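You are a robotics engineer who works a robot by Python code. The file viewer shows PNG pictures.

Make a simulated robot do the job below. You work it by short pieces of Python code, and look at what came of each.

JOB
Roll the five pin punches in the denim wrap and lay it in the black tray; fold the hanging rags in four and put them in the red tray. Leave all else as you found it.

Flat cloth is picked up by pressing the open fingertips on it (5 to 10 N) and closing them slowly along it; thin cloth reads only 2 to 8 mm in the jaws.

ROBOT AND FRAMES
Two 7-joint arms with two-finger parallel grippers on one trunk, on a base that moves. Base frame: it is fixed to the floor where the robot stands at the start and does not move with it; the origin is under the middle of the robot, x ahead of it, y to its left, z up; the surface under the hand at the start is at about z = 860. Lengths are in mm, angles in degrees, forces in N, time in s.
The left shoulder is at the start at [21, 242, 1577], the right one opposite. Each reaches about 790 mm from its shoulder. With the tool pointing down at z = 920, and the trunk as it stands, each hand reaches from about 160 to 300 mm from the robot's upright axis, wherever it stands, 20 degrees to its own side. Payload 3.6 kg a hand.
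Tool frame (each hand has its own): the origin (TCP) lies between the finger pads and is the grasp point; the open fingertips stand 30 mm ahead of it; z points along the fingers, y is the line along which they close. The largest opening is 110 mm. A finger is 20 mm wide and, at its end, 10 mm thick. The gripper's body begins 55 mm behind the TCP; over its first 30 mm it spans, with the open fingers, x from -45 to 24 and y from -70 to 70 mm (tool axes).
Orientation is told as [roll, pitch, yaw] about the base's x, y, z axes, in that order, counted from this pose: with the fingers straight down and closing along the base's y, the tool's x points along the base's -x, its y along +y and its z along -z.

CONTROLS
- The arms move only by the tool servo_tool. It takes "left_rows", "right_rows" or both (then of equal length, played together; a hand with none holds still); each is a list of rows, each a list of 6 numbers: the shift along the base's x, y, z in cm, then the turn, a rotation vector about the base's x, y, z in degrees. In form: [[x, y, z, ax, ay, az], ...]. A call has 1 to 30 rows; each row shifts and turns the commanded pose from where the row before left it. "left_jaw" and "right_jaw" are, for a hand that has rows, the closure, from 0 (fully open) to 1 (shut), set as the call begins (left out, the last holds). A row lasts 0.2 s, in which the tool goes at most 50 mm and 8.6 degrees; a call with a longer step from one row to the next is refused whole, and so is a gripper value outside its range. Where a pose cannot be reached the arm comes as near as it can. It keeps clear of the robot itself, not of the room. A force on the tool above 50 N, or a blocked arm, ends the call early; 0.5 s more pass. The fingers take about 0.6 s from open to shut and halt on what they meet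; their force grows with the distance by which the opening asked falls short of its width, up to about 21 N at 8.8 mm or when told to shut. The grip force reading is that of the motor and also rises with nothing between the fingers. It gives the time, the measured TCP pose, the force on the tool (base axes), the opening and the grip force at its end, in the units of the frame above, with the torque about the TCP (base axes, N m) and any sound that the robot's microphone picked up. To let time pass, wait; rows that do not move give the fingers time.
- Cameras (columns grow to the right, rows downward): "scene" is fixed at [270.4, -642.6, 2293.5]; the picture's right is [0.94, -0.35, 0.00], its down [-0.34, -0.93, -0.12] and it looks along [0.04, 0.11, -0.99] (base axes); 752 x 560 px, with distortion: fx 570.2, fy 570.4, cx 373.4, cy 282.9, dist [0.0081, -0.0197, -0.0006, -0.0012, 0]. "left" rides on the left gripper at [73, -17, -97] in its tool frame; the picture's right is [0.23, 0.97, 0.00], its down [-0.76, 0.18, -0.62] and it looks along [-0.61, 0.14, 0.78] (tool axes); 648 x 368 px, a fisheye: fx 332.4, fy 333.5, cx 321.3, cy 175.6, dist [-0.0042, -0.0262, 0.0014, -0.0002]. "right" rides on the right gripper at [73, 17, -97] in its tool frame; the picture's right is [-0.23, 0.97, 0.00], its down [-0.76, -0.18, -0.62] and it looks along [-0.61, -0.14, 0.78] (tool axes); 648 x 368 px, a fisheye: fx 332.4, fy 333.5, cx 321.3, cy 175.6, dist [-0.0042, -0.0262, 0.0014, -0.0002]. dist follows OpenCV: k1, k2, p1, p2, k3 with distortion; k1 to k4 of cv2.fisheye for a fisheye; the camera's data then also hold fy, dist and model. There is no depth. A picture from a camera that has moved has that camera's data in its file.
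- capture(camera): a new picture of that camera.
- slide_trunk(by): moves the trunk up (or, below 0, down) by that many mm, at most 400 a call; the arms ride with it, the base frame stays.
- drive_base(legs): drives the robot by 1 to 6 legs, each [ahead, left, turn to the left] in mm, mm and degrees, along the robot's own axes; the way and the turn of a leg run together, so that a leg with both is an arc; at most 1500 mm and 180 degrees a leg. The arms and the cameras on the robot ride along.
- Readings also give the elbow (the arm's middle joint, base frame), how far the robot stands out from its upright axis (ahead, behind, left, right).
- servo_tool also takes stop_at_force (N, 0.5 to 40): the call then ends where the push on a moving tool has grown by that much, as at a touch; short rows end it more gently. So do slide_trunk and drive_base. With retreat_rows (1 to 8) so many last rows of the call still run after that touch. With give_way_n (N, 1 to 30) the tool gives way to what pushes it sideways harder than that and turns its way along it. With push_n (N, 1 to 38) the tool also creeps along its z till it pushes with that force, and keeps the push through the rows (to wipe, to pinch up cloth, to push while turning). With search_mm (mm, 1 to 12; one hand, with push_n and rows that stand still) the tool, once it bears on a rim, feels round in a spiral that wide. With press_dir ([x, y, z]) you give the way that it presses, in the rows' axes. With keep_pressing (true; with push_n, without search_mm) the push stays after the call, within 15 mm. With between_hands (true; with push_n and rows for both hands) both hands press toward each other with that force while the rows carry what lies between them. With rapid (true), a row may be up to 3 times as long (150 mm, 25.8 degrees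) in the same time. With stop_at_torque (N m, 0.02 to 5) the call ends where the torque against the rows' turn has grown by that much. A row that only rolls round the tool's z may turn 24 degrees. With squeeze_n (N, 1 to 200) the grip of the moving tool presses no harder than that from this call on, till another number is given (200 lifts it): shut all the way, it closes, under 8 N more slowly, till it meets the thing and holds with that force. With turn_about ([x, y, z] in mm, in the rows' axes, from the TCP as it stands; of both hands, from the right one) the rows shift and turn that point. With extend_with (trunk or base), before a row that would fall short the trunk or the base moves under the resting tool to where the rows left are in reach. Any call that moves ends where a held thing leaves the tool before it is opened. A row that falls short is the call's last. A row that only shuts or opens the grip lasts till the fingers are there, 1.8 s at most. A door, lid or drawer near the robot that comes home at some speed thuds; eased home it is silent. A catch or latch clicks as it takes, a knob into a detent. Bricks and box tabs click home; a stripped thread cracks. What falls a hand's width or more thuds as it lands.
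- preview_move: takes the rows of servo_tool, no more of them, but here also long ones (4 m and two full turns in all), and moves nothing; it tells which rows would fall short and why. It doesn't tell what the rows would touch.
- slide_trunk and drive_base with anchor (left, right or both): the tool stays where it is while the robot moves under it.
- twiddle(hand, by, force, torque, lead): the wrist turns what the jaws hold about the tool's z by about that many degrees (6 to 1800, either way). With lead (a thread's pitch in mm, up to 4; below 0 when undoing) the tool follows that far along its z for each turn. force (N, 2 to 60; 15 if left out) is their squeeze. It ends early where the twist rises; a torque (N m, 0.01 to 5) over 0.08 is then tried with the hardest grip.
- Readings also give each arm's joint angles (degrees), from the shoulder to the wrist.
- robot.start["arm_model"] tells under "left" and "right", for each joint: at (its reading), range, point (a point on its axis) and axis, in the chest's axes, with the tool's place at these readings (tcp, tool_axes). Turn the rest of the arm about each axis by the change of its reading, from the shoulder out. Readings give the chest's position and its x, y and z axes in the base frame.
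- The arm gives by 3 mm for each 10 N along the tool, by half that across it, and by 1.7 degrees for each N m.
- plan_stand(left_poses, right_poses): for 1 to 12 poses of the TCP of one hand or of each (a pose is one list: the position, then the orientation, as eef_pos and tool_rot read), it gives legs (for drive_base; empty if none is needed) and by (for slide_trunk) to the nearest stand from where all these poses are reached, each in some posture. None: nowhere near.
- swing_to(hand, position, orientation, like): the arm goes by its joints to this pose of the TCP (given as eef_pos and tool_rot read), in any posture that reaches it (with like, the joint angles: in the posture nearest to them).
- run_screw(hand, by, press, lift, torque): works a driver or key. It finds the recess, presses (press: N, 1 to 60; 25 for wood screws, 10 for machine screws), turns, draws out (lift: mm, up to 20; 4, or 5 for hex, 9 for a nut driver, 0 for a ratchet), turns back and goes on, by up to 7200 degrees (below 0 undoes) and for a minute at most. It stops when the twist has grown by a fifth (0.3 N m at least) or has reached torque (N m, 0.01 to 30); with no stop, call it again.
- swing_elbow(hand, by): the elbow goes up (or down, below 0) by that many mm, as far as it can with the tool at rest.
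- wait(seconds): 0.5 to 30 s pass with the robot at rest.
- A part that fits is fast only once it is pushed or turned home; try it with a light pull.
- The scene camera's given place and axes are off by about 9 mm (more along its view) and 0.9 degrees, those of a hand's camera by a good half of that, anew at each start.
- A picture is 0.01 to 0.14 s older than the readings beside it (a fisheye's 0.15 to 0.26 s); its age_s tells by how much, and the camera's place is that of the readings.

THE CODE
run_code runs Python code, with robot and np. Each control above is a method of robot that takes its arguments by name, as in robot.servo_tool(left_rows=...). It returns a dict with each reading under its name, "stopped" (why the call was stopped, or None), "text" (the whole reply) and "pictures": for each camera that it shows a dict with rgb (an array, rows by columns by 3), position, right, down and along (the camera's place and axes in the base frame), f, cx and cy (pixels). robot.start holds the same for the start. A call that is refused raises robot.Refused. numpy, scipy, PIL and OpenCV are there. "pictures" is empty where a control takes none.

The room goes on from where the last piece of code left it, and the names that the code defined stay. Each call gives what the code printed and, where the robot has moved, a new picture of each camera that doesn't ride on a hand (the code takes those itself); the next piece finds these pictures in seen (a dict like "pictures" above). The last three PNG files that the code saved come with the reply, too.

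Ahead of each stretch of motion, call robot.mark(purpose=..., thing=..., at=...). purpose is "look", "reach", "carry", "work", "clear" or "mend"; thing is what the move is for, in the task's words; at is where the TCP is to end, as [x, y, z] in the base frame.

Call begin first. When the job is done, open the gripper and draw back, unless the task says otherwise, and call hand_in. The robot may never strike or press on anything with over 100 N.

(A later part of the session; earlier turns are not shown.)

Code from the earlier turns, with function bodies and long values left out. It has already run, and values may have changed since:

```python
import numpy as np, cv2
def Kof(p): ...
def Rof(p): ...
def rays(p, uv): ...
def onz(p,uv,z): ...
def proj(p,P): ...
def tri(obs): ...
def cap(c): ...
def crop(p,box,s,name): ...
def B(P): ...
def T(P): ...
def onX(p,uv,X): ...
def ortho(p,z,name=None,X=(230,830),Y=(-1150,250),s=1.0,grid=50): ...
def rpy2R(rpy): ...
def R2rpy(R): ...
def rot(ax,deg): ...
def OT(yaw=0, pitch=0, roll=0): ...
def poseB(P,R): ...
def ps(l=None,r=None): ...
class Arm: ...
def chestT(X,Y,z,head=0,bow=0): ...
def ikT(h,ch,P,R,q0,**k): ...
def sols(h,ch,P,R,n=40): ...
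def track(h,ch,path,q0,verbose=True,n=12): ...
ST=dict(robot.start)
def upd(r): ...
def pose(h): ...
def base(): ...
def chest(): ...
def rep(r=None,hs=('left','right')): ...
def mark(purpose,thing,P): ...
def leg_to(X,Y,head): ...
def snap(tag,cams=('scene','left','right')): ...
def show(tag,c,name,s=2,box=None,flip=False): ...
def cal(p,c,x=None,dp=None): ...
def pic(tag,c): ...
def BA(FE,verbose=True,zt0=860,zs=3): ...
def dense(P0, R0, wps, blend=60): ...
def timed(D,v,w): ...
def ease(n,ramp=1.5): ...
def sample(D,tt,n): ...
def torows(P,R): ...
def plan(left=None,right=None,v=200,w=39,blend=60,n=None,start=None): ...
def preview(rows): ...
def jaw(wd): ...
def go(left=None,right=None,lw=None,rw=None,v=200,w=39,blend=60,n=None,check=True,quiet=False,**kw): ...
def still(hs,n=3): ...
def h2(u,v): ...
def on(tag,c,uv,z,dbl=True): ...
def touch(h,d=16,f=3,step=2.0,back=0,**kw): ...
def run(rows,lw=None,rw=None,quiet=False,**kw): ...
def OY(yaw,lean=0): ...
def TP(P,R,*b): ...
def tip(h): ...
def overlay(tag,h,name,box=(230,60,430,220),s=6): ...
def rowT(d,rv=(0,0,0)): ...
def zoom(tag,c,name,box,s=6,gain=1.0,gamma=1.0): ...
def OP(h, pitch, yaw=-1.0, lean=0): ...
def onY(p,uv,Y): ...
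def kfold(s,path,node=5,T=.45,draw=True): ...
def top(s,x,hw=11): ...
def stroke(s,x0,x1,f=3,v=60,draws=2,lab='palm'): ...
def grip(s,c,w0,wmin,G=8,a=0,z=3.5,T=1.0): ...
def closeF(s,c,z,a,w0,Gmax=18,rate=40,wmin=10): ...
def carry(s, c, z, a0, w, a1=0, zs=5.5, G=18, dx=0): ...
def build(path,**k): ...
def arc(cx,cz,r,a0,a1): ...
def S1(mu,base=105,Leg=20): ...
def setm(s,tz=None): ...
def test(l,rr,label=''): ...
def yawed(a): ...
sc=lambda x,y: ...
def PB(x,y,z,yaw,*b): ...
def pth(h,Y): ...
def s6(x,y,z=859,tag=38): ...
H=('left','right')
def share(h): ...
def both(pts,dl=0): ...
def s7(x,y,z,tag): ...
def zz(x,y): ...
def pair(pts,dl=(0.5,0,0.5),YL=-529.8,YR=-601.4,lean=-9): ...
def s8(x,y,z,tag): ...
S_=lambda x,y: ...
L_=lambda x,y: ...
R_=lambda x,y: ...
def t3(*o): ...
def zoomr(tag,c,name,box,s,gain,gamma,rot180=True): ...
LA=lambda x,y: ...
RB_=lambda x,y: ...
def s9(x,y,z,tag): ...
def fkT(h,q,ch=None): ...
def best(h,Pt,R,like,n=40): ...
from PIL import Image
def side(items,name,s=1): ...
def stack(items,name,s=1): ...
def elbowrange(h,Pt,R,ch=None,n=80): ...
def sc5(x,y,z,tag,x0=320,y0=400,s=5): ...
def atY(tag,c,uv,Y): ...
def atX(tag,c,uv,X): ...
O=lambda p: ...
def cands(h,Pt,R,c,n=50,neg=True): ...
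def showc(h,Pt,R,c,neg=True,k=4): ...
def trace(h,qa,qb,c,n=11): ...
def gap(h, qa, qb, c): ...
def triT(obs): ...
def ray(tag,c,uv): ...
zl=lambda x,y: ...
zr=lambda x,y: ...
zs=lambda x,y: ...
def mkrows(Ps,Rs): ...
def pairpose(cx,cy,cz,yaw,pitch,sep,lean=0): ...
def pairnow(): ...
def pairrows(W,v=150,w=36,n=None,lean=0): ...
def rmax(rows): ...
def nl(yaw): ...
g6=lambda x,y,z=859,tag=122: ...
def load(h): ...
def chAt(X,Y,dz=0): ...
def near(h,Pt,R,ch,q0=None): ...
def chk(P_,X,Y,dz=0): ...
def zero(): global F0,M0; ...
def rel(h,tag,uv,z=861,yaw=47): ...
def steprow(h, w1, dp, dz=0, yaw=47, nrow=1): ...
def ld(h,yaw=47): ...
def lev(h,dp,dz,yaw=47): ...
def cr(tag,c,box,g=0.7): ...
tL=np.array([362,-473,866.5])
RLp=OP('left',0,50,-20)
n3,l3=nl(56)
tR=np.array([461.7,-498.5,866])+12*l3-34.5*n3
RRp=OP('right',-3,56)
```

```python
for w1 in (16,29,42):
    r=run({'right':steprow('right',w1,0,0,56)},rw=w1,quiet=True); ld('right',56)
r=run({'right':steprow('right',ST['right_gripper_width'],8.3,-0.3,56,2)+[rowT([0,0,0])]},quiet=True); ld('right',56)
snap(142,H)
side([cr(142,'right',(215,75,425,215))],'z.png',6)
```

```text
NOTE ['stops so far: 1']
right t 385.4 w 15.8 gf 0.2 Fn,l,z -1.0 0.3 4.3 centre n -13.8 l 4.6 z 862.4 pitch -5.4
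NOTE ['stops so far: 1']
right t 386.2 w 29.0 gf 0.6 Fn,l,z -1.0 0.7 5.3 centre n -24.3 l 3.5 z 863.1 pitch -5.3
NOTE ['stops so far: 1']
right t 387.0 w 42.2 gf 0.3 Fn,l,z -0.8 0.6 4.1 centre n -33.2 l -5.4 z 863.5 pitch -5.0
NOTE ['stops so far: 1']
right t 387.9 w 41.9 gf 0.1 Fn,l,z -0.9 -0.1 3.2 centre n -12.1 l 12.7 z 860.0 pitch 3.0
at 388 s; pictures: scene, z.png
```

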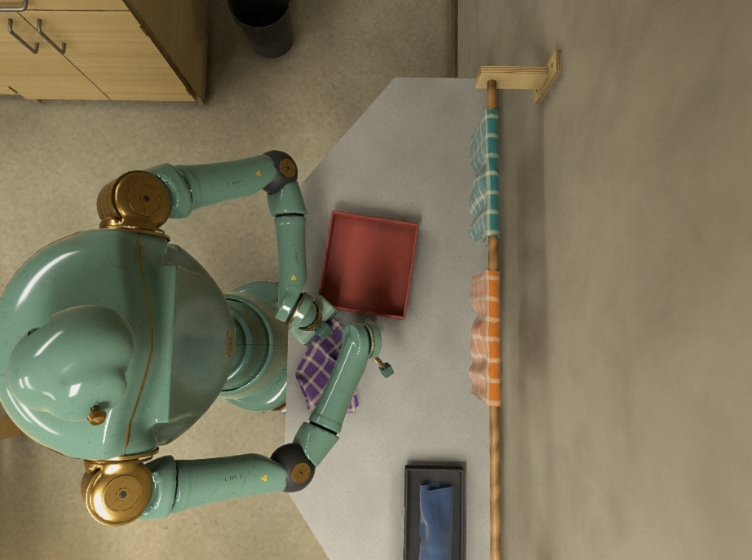

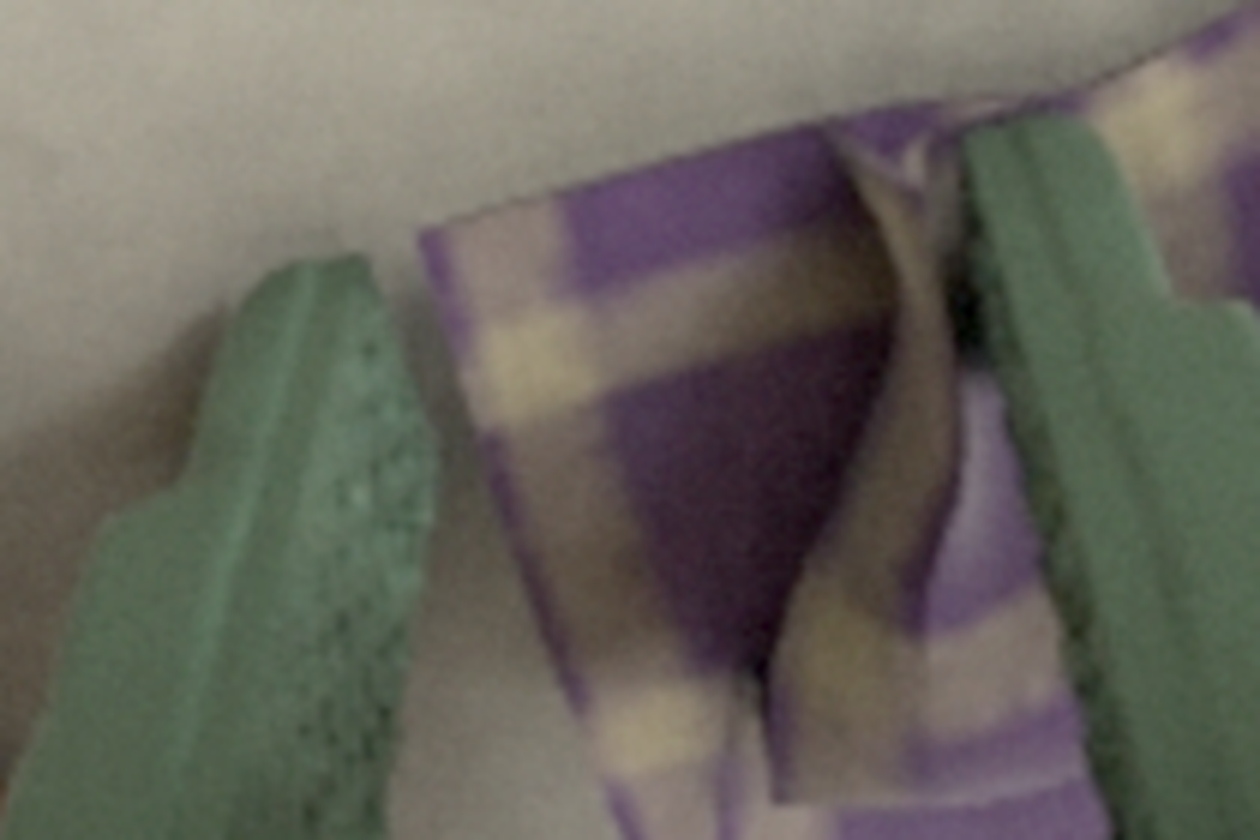

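```python
mark('work','purple rag',pose('right')[0]-19*n3)
r=run({'right':steprow('right',ST['right_gripper_width'],0.8,-1.2,56)},quiet=True); c_,f_=ld('right',56)
k=143
for w1,dp in ((31,0.8),(21,1.3),(12,2.0)):
    w0=ST['right_gripper_width']; s=c_/(w0/2+5)
    dp+=float(np.clip(-(s-0.2)*1.2,-1,1.2)); dz=float(np.clip((f_-7)*0.3,-1,1))
    r=run({'right':steprow('right',w1,dp,dz,56)},rw=w1,quiet=True); c_,f_=ld('right',56); snap(k,['right']); k+=1
r=run({'right':steprow('right',4,0,0,56)+[rowT([0,0,0])]},rw=0,quiet=True); ld('right',56); snap(k,H)
stack([np.hstack([np.array(cr(t,'right',(235,85,405,200))) for t in (143,144)]),np.hstack([np.array(cr(t,'right',(235,85,405,200))) for t in (145,146)])],'z.png',4)
```

```text
NOTE ['stops so far: 1']
right t 388.3 w 41.6 gf 0.2 Fn,l,z -1.3 -1.2 6.6 centre n 25.8 l 1.9 z 860.4 pitch 3.6
NOTE ['stops so far: 1']
right t 389.0 w 30.7 gf 0.1 Fn,l,z 1.5 -0.2 6.0 centre n -7.8 l -1.6 z 859.9 pitch 3.5
NOTE ['stops so far: 1']
right t 389.6 w 21.1 gf 0.9 Fn,l,z 1.8 0.5 6.1 centre n 11.4 l 5.6 z 860.2 pitch 5.1
NOTE ['stops so far: 1']
right t 390.3 w 12.2 gf 2.3 Fn,l,z 4.6 -0.3 7.2 centre n 6.5 l 6.0 z 860.5 pitch 6.4
NOTE ['stops so far: 1']
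right t 391.0 w 5.3 gf 5.3 Fn,l,z 1.5 -0.2 7.6 centre n -1.2 l -1.6 z 860.4 pitch 6.7
at 391 s; pictures: scene, z.png
```

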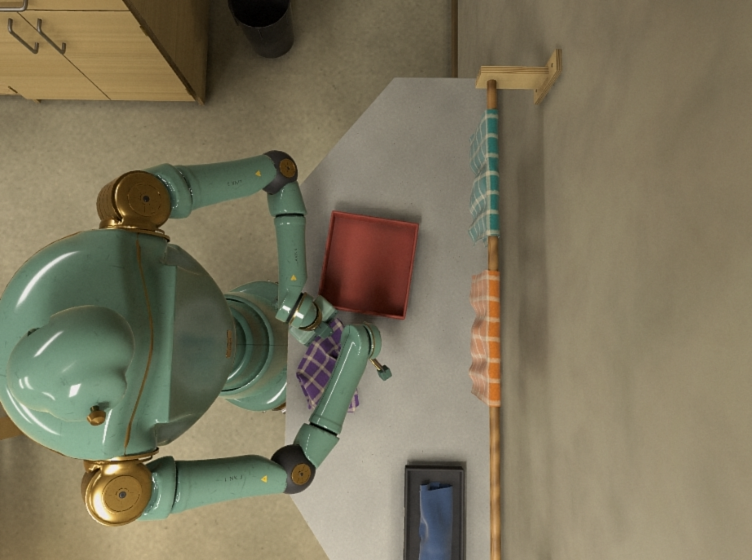

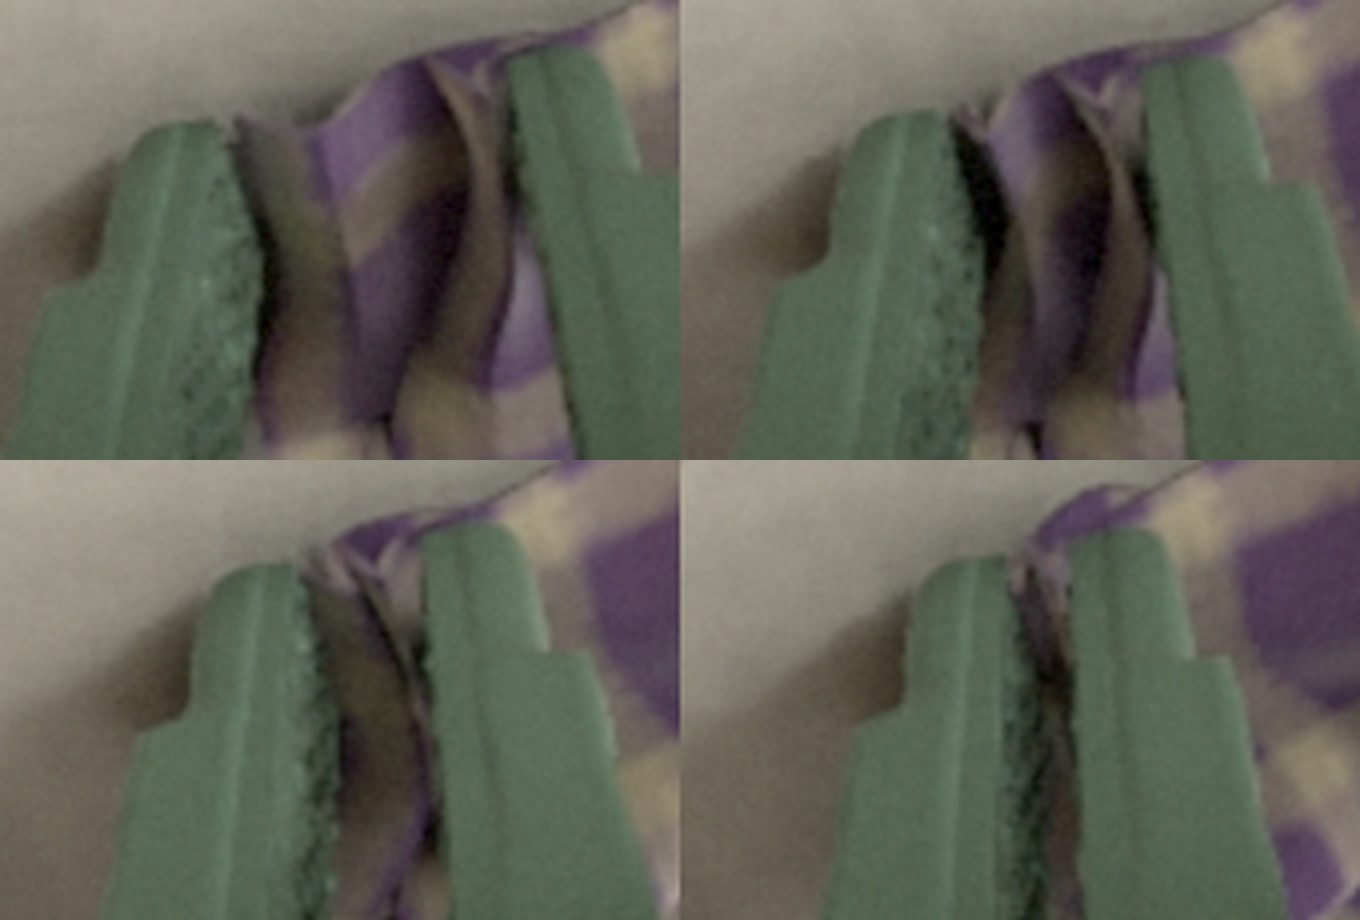

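```python
tR=tip('right'); tL=tip('left'); print(tL,tR)
RRp=OP('right',2,56,-20); RLp=OP('left',0,54,-20)
tL2=tL-26*l3+6*n3; tL2[2]=864.5
mark('mend','purple rag',TP(tL2,RLp)[0])
rowsR=plan(right=[TP(tR+[0,0,12]-3*l3,RRp)],n=5)['right']+[rowT([0,0,0])]*2
rowsL=[rowT([0,0,0])]*2+plan(left=[TP(tL+[0,0,12]-4*l3,RLp),TP(tL2+[0,0,12],RLp),TP(tL2,RLp)],n=5,blend=8)['left']
rows={'left':rowsL,'right':rowsR}; t_=preview(rows); print(t_); assert 'every row' in t_
r=run(rows,rw=0); zero()
r=run({'left':[rowT([0,0,0])]*4},push_n=3,quiet=True); ld('left',56)
snap(147,H)
stack([pic(147,'left')['rgb'],pic(147,'right')['rgb']],'h.png',2)
```

```text
[ 361.3 -472.8  865.3] [ 433.3 -518.6  860.4]
every row is in reach
NOTE ['stops so far: 1']
left: P[ 378.4 -476.9  892.8] z[0.28, -0.2, -0.94] y[0.59, 0.81, -0.0] w=0.0 gf=16.5 F[-0.3 -0.   0.1] q[51, 25, -89, 106, 58, -85, 75] el[269, -157, 1116]
right: P[ 444.7 -526.4  898.3] z[-0.31, 0.16, -0.94] y[-0.56, -0.83, 0.04] w=4.0 gf=20.8 F[0.2 0.4 0. ] q[59, 9, -78, 62, 108, -101, -65] el[314, -767, 1143]
t 392.7 base [   8.1 -507.1    0.2] chest [  31.9 -504.6 1315.2]
NOTE ['stops so far: 1']
left t 393.8 w 0.0 gf 16.0 Fn,l,z -0.2 -0.3 2.0 centre n 17.2 l -0.7 z 863.0 pitch 0.2
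at 394 s; pictures: scene, h.png
```

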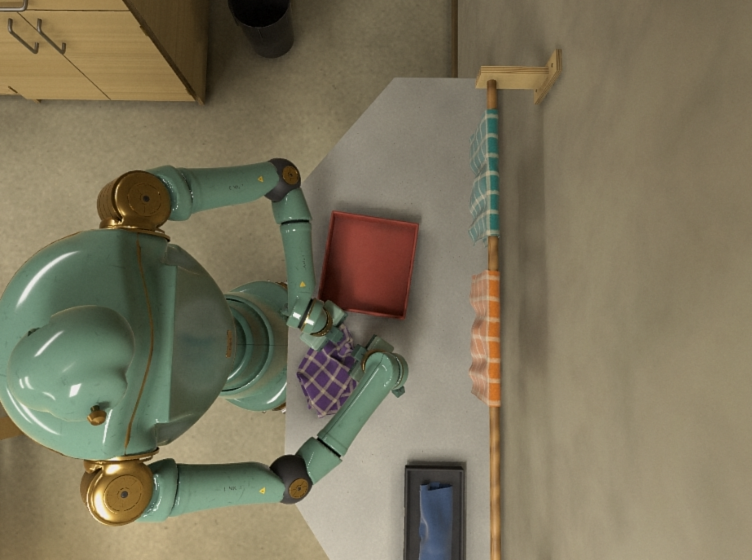

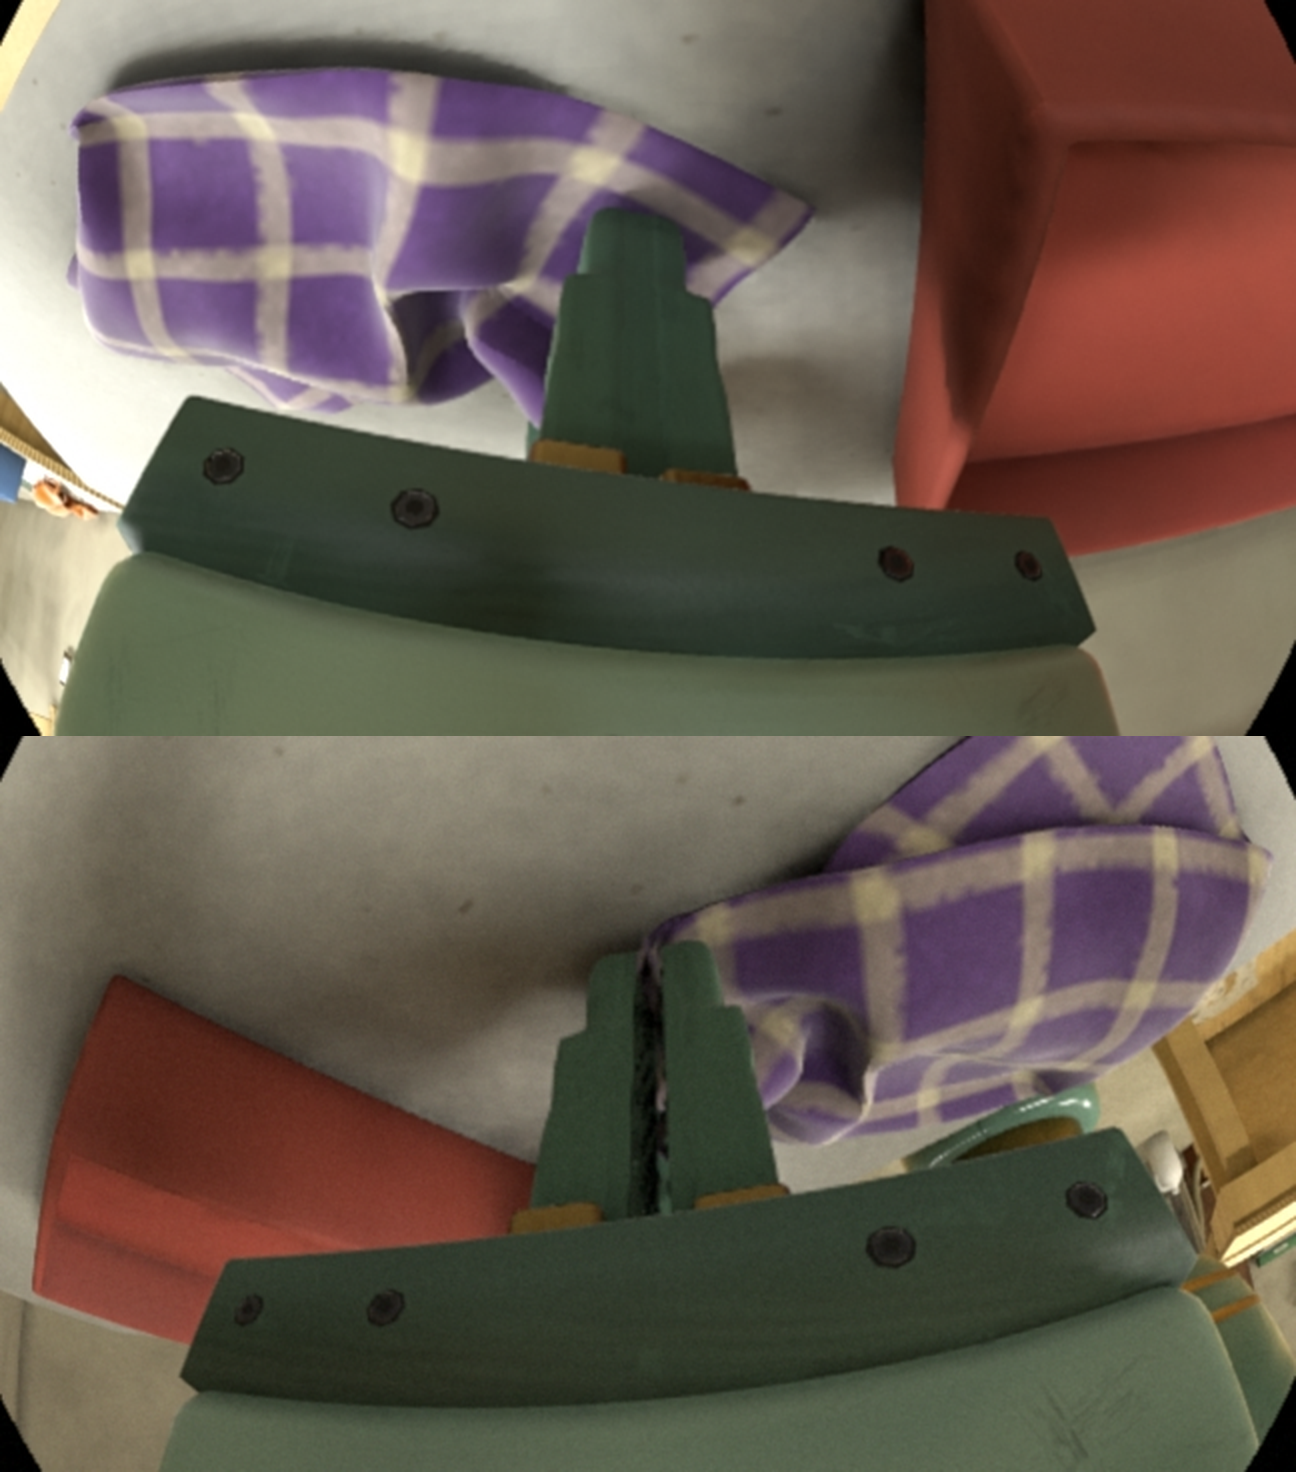

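```python
mark('mend','purple rag',pose('right')[0]-34*l3)
r=run({'right':[rowT(-x*l3) for x in (5,8,8,8,5)]},quiet=True); ld('right',56); ld('left',56)
snap(148)
stack([pic(148,'left')['rgb'],pic(148,'right')['rgb']],'h.png',2)
```

```text
NOTE ['stops so far: 1']
right t 395.1 w 4.0 gf 21.3 Fn,l,z -0.0 1.5 -0.8 centre n -30.3 l -43.7 z 869.0 pitch 2.3
left t 395.1 w 0.0 gf 17.0 Fn,l,z -0.1 -1.4 2.3 centre n 0.5 l 17.7 z 863.0 pitch 0.3
at 395 s; pictures: scene, h.png
```

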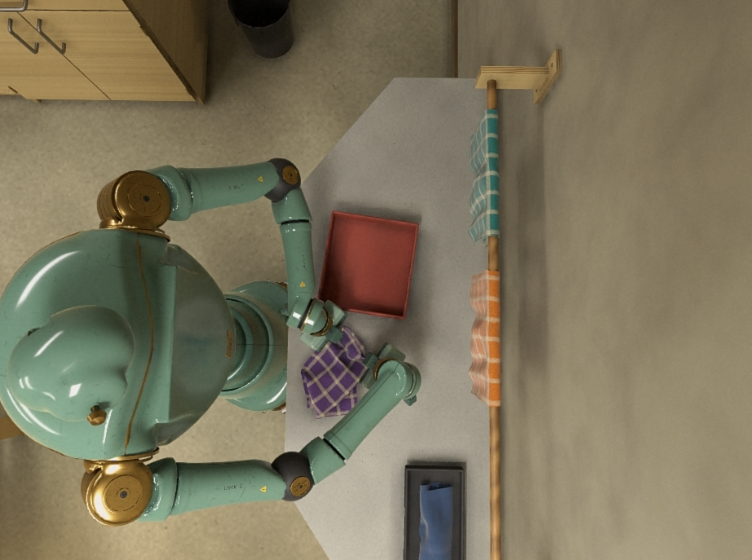

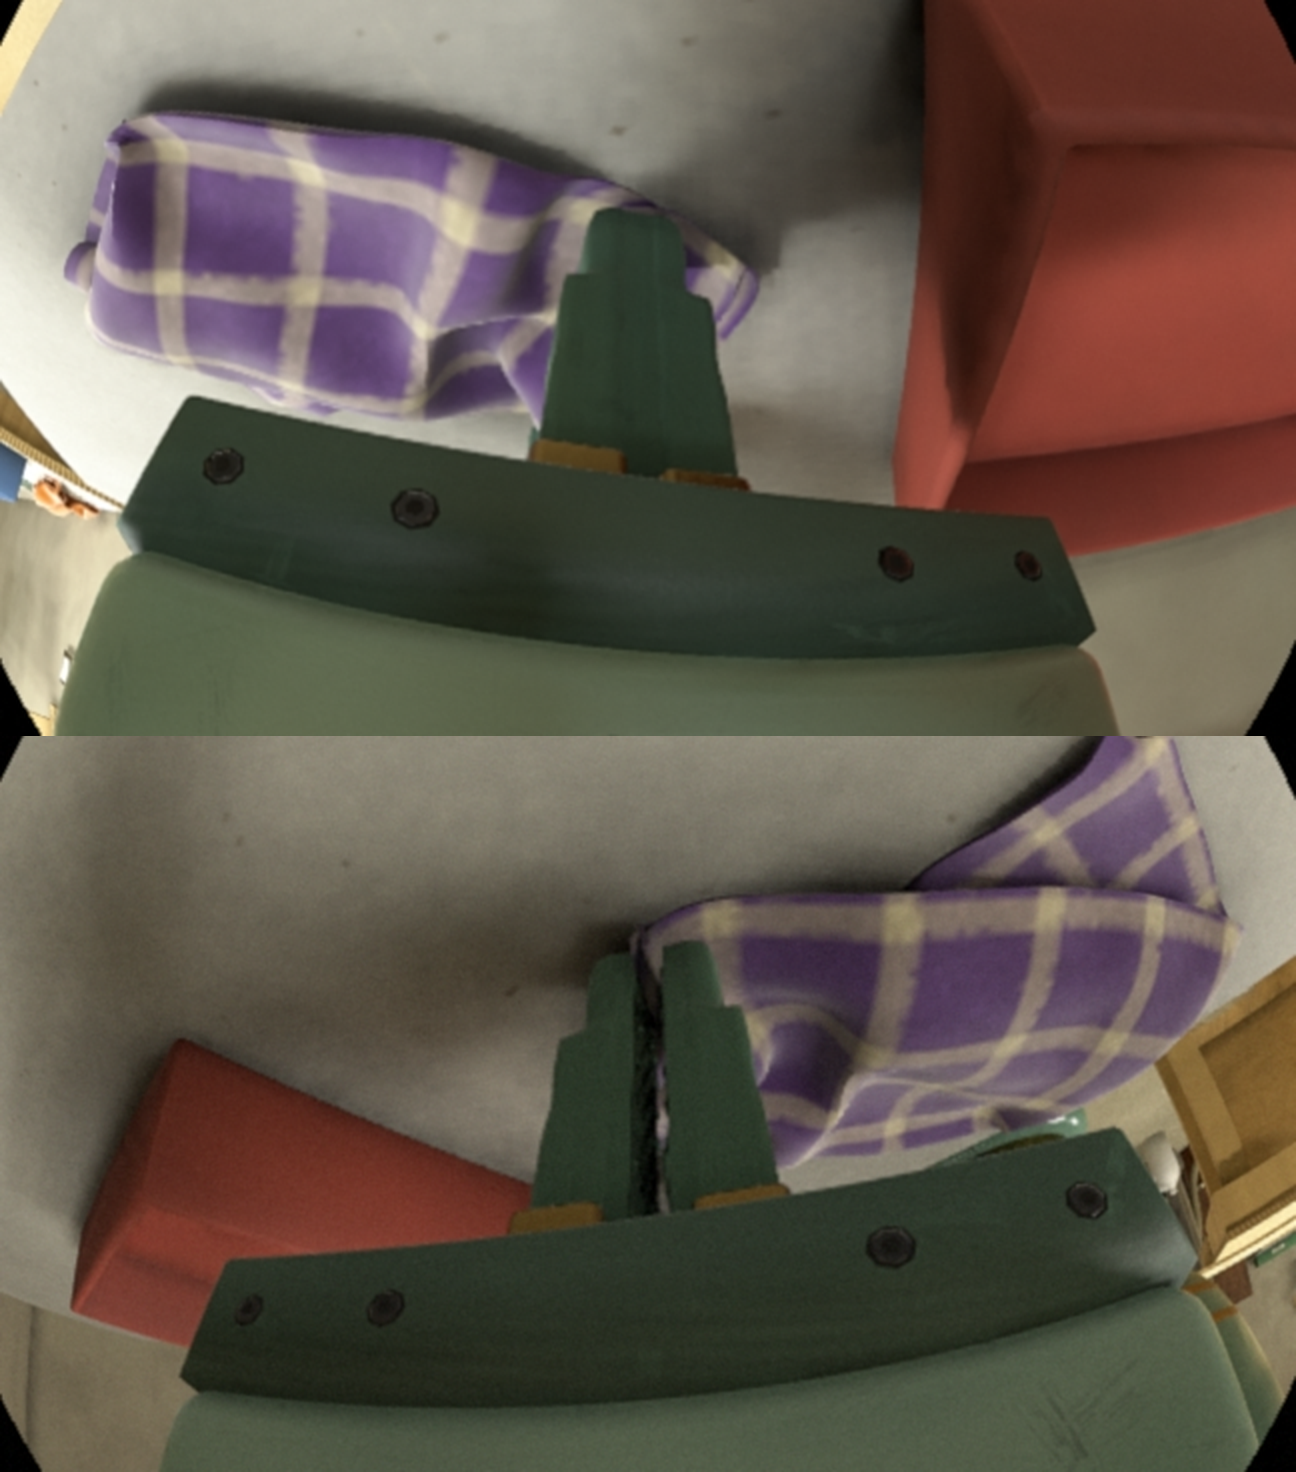

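```python
rel('left',148,[(758,285),(722,338),(660,205)],863,56)
tR=tip('right'); tL=tip('left'); print(tL,tR,np.linalg.norm(tL-tR))
Fc=on(148,'left',[(758,285)],863)[0]
tR2=tR-14*l3; tR2[2]=869
tL2=Fc-14*l3-10*l3-17*n3; tL2[2]=888
print(tL2,tR2,(tL2-tR2)@l3,(tL2-tR2)@n3)
mark('reach','purple rag',tL2+[0,0,30])
rowsL=plan(left=[TP(tL+[0,0,20],OP('left',0,54,-16)),TP(tL2,OP('left',2.5,56,0))],n=7,blend=12)['left']
rowsR=[rowT([0,0,0])]*1+plan(right=[TP(tR2,OP('right',2,56,-14))],n=4)['right']+[rowT([0,0,0])]*2
rows={'left':rowsL,'right':rowsR}; t_=preview(rows); print(t_); assert 'every row' in t_
r=run({h:x[:2] for h,x in rows.items()},quiet=True)
r=run({h:x[2:] for h,x in rows.items()},lw=42)
snap(149)
stack([pic(149,'left')['rgb'],pic(149,'right')['rgb']],'h.png',2)
zoom(149,'scene','z.png',(270,290,450,470),5)
```

```text
left (758, 285) [ 413.7 -459.5  863. ] n 34.4 l -8.8
left (722, 338) [ 433.7 -475.4  863. ] n 32.4 l -34.2
left (660, 205) [ 380.5 -471.5  863. ] n 5.9 l 12.0
[ 387.2 -483.1  863. ] [ 463.3 -540.4  869. ] 95.46700073950744
[ 424.1 -487.   888. ] [ 474.9 -548.2  869. ] 76.33738283667292 22.26207823609882
every row is in reach
NOTE ['stops so far: 1']
NOTE ['stops so far: 1']
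left: P[ 425.3 -486.5  917.8] z[-0.02, -0.03, -1.0] y[0.55, 0.83, -0.04] w=41.6 gf=0.0 F[-0.1  0.2  0.4] q[61, 14, -86, 85, 92, -99, 68] el[316, -217, 1153]
right: P[ 481.7 -551.4  898.7] z[-0.22, 0.11, -0.97] y[-0.56, -0.83, 0.03] w=4.0 gf=21.1 F[ 0.   0.4 -0.2] q[61, 9, -78, 59, 103, -100, -68] el[319, -768, 1153]
t 397.3 base [   8.1 -507.1    0.2] chest [  32.1 -504.7 1315.2]
at 397 s; pictures: scene, h.png, z.png
```

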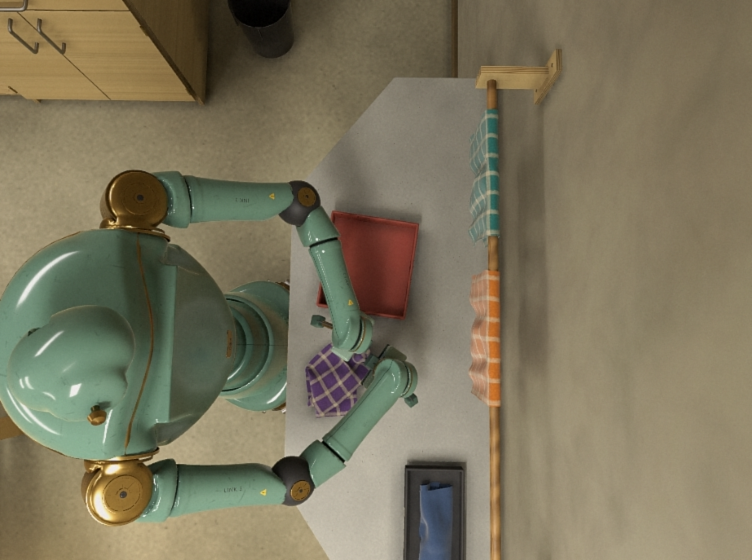

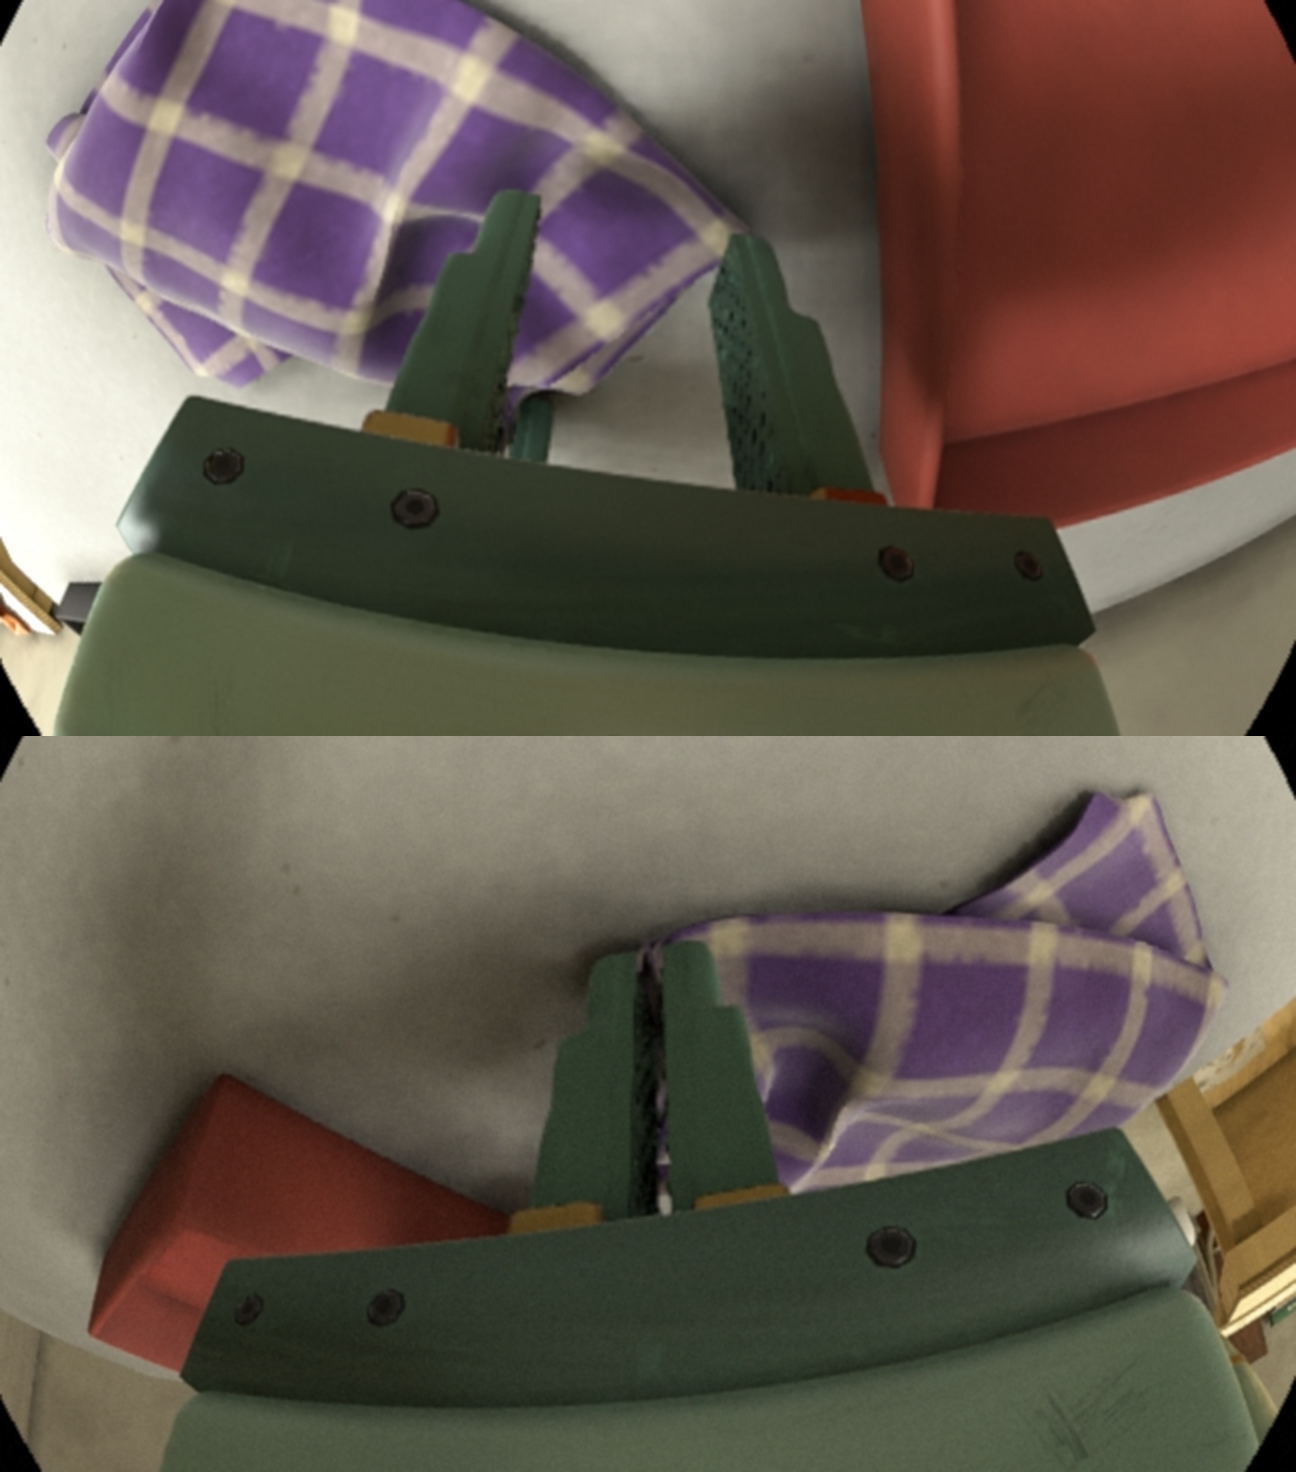

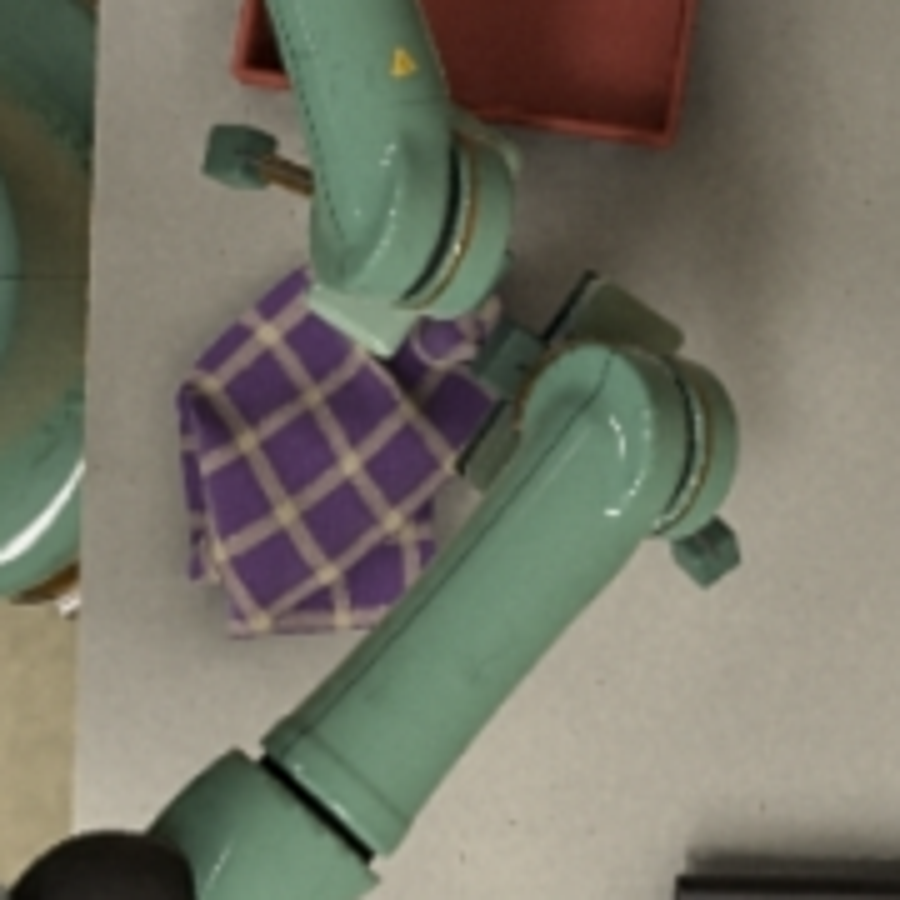

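```python
rel('left',149,[(750,232),(690,177),(622,113),(505,24),(705,278),(655,330),(592,392)],863,56)
zoom(149,'left','z.png',(230,30,410,220),6)
```

```text
left (750, 232) [ 446.3 -461.5  863. ] n 33.7 l -3.4
left (690, 177) [ 426.1 -471.5  863. ] n 14.1 l 7.8
left (622, 113) [ 404.2 -481.4  863. ] n -6.3 l 20.4
left (505, 24) [ 372.6 -498.6  863. ] n -38.2 l 37.0
left (705, 278) [ 456.2 -477.3  863. ] n 26.1 l -20.5
left (655, 330) [ 468.4 -496.6  863. ] n 17.0 l -41.3
left (592, 392) [ 484.6 -523.9  863. ] n 3.4 l -70.1
at 397 s; pictures: z.png
```

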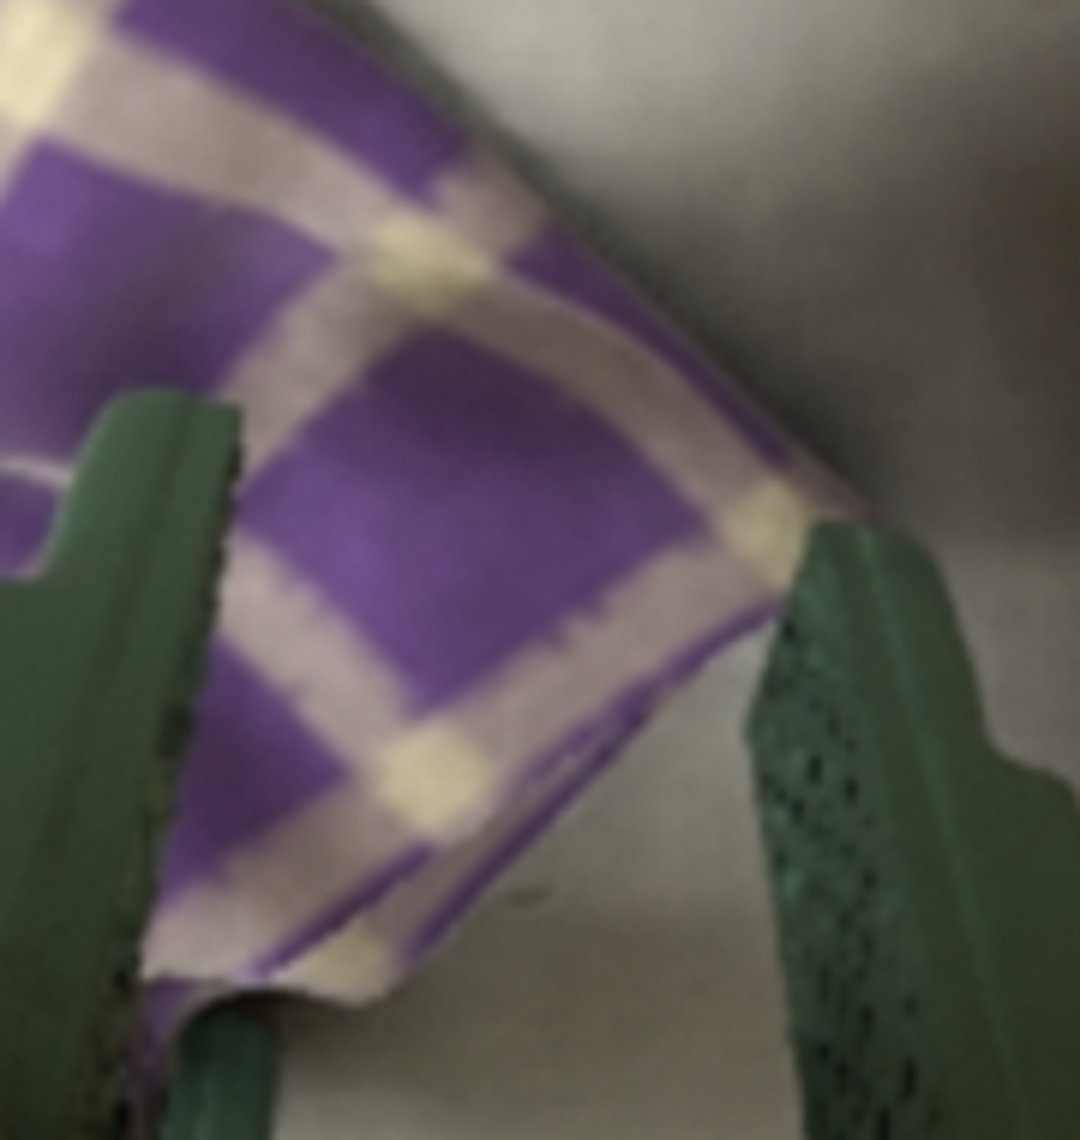

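```python
n4,l4=nl(33)
tL2=np.array([436.2,-477.6,865.5]); tR2=tip('right')-3*l4
mark('reach','purple rag',tL2+[0,0,30])
RL=OP('left',2.8,33,0)
rows=plan(left=[TP(tL2+[0,0,16],RL),TP(tL2,RL)],right=[TP(tR2,OP('right',2,36,-19))],n=6,blend=8)
t_=preview(rows); print(t_); assert 'every row' in t_
r=run(rows); zero()
r=run({'left':[rowT([0,0,0])]*4},push_n=6,quiet=True); ld('left',33)
snap(150,H)
stack([pic(150,'left')['rgb'],pic(150,'right')['rgb']],'h.png',2)
```

```text
every row is in reach
NOTE ['stops so far: 1']
left: P[ 437.8 -476.3  895.1] z[-0.04, -0.03, -1.0] y[0.84, 0.54, -0.05] w=41.6 gf=0.1 F[0.4 0.1 0.7] q[60, 13, -85, 79, 90, -97, 39] el[311, -221, 1144]
right: P[ 483.1 -558.   897.9] z[-0.22, 0.24, -0.94] y[-0.81, -0.59, 0.03] w=4.0 gf=20.7 F[-0.   0.4 -0.3] q[59, 13, -75, 61, 105, -94, -55] el[313, -789, 1146]
t 399.0 base [   8.1 -507.1    0.2] chest [  32.1 -504.7 1315.2]
NOTE ['stops so far: 1']
left t 400.1 w 41.2 gf 0.1 Fn,l,z -1.3 1.3 5.5 centre n 50.0 l -2.9 z 859.6 pitch 2.7
at 400 s; pictures: scene, h.png
```

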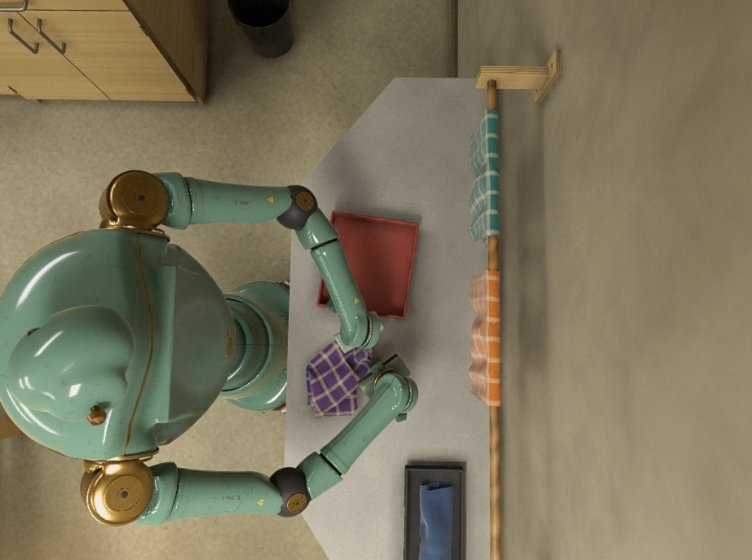

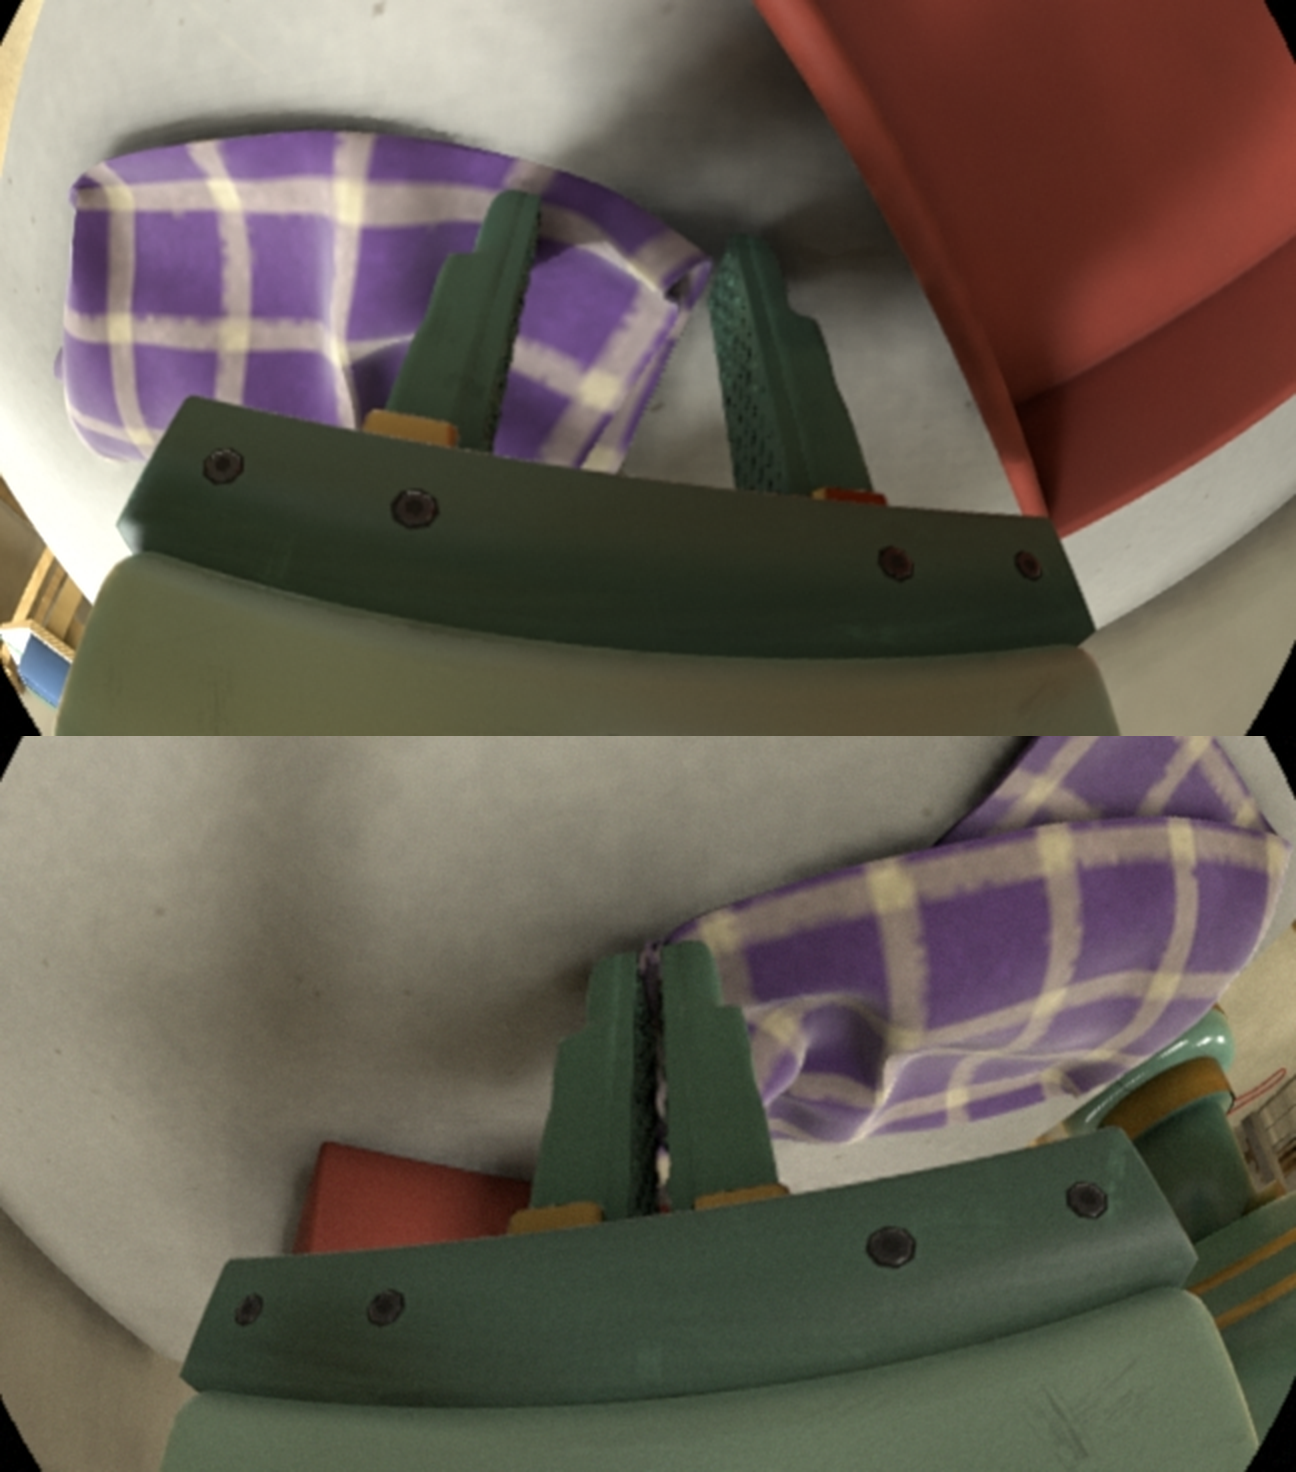

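```python
def tpinch(hs,yaw,ws,dps,sgn=1,k0=None):
    # sgn=+1: outer finger on the +n side; -1: on the -n side
    yy=yaw if sgn>0 else yaw+180
    st={h:ld(h,yy) for h in hs}
    for i,(w1,dp0) in enumerate(zip(ws,dps)):
        rows={}
        for h in hs:
            c_,f_=st[h]; w0=ST[h+'_gripper_width']; s=np.clip(c_/(w0/2+5),-1.1,1.1)
            dp=dp0+float(np.clip(-(s-0.25)*1.0,-0.9,1.2)); dz=float(np.clip((f_-7)*0.3,-1,1))
            rows[h]=steprow(h,max(w1,4),dp if w1 else 0,dz,yy)+([rowT([0,0,0])] if w1==0 else [])
        run(rows,lw=w1 if 'left' in hs else None,rw=w1 if 'right' in hs else None,quiet=True)
        st={h:ld(h,yy) for h in hs}
        if k0: snap(k0+i,hs)
mark('work','purple rag',pose('left')[0]-19*n4)
r=run({'left':lev('left',-0.9,-0.3,33)},quiet=True)
tpinch(['left'],33,(31,21,12,0),(0.7,1.2,2.0,0),1,151)
stack([np.hstack([np.array(cr(t,'left',(235,70,405,185),1)) for t in (151,152)]),np.hstack([np.array(cr(t,'left',(235,70,405,185),1)) for t in (153,154)])],'z.png',4)
```

```text
NOTE ['stops so far: 1']
left t 400.5 w 41.2 gf 0.0 Fn,l,z 0.9 0.6 5.5 centre n -20.9 l -3.7 z 859.4 pitch 2.0
NOTE ['stops so far: 1']
left t 401.1 w 32.3 gf 2.6 Fn,l,z 4.7 0.7 9.3 centre n 25.1 l 3.7 z 859.2 pitch 2.8
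NOTE ['stops so far: 1']
left t 401.9 w 22.1 gf 1.9 Fn,l,z 3.3 0.3 5.8 centre n 23.8 l 7.6 z 859.3 pitch 3.8
NOTE ['stops so far: 1']
left t 402.6 w 13.2 gf 2.6 Fn,l,z 1.9 -0.1 6.1 centre n 15.1 l 0.8 z 859.6 pitch 5.0
NOTE ['stops so far: 1']
left t 403.4 w 10.6 gf 19.6 Fn,l,z -0.2 -0.8 4.7 centre n 16.3 l 2.3 z 859.4 pitch 5.3
at 403 s; pictures: scene, z.png
```

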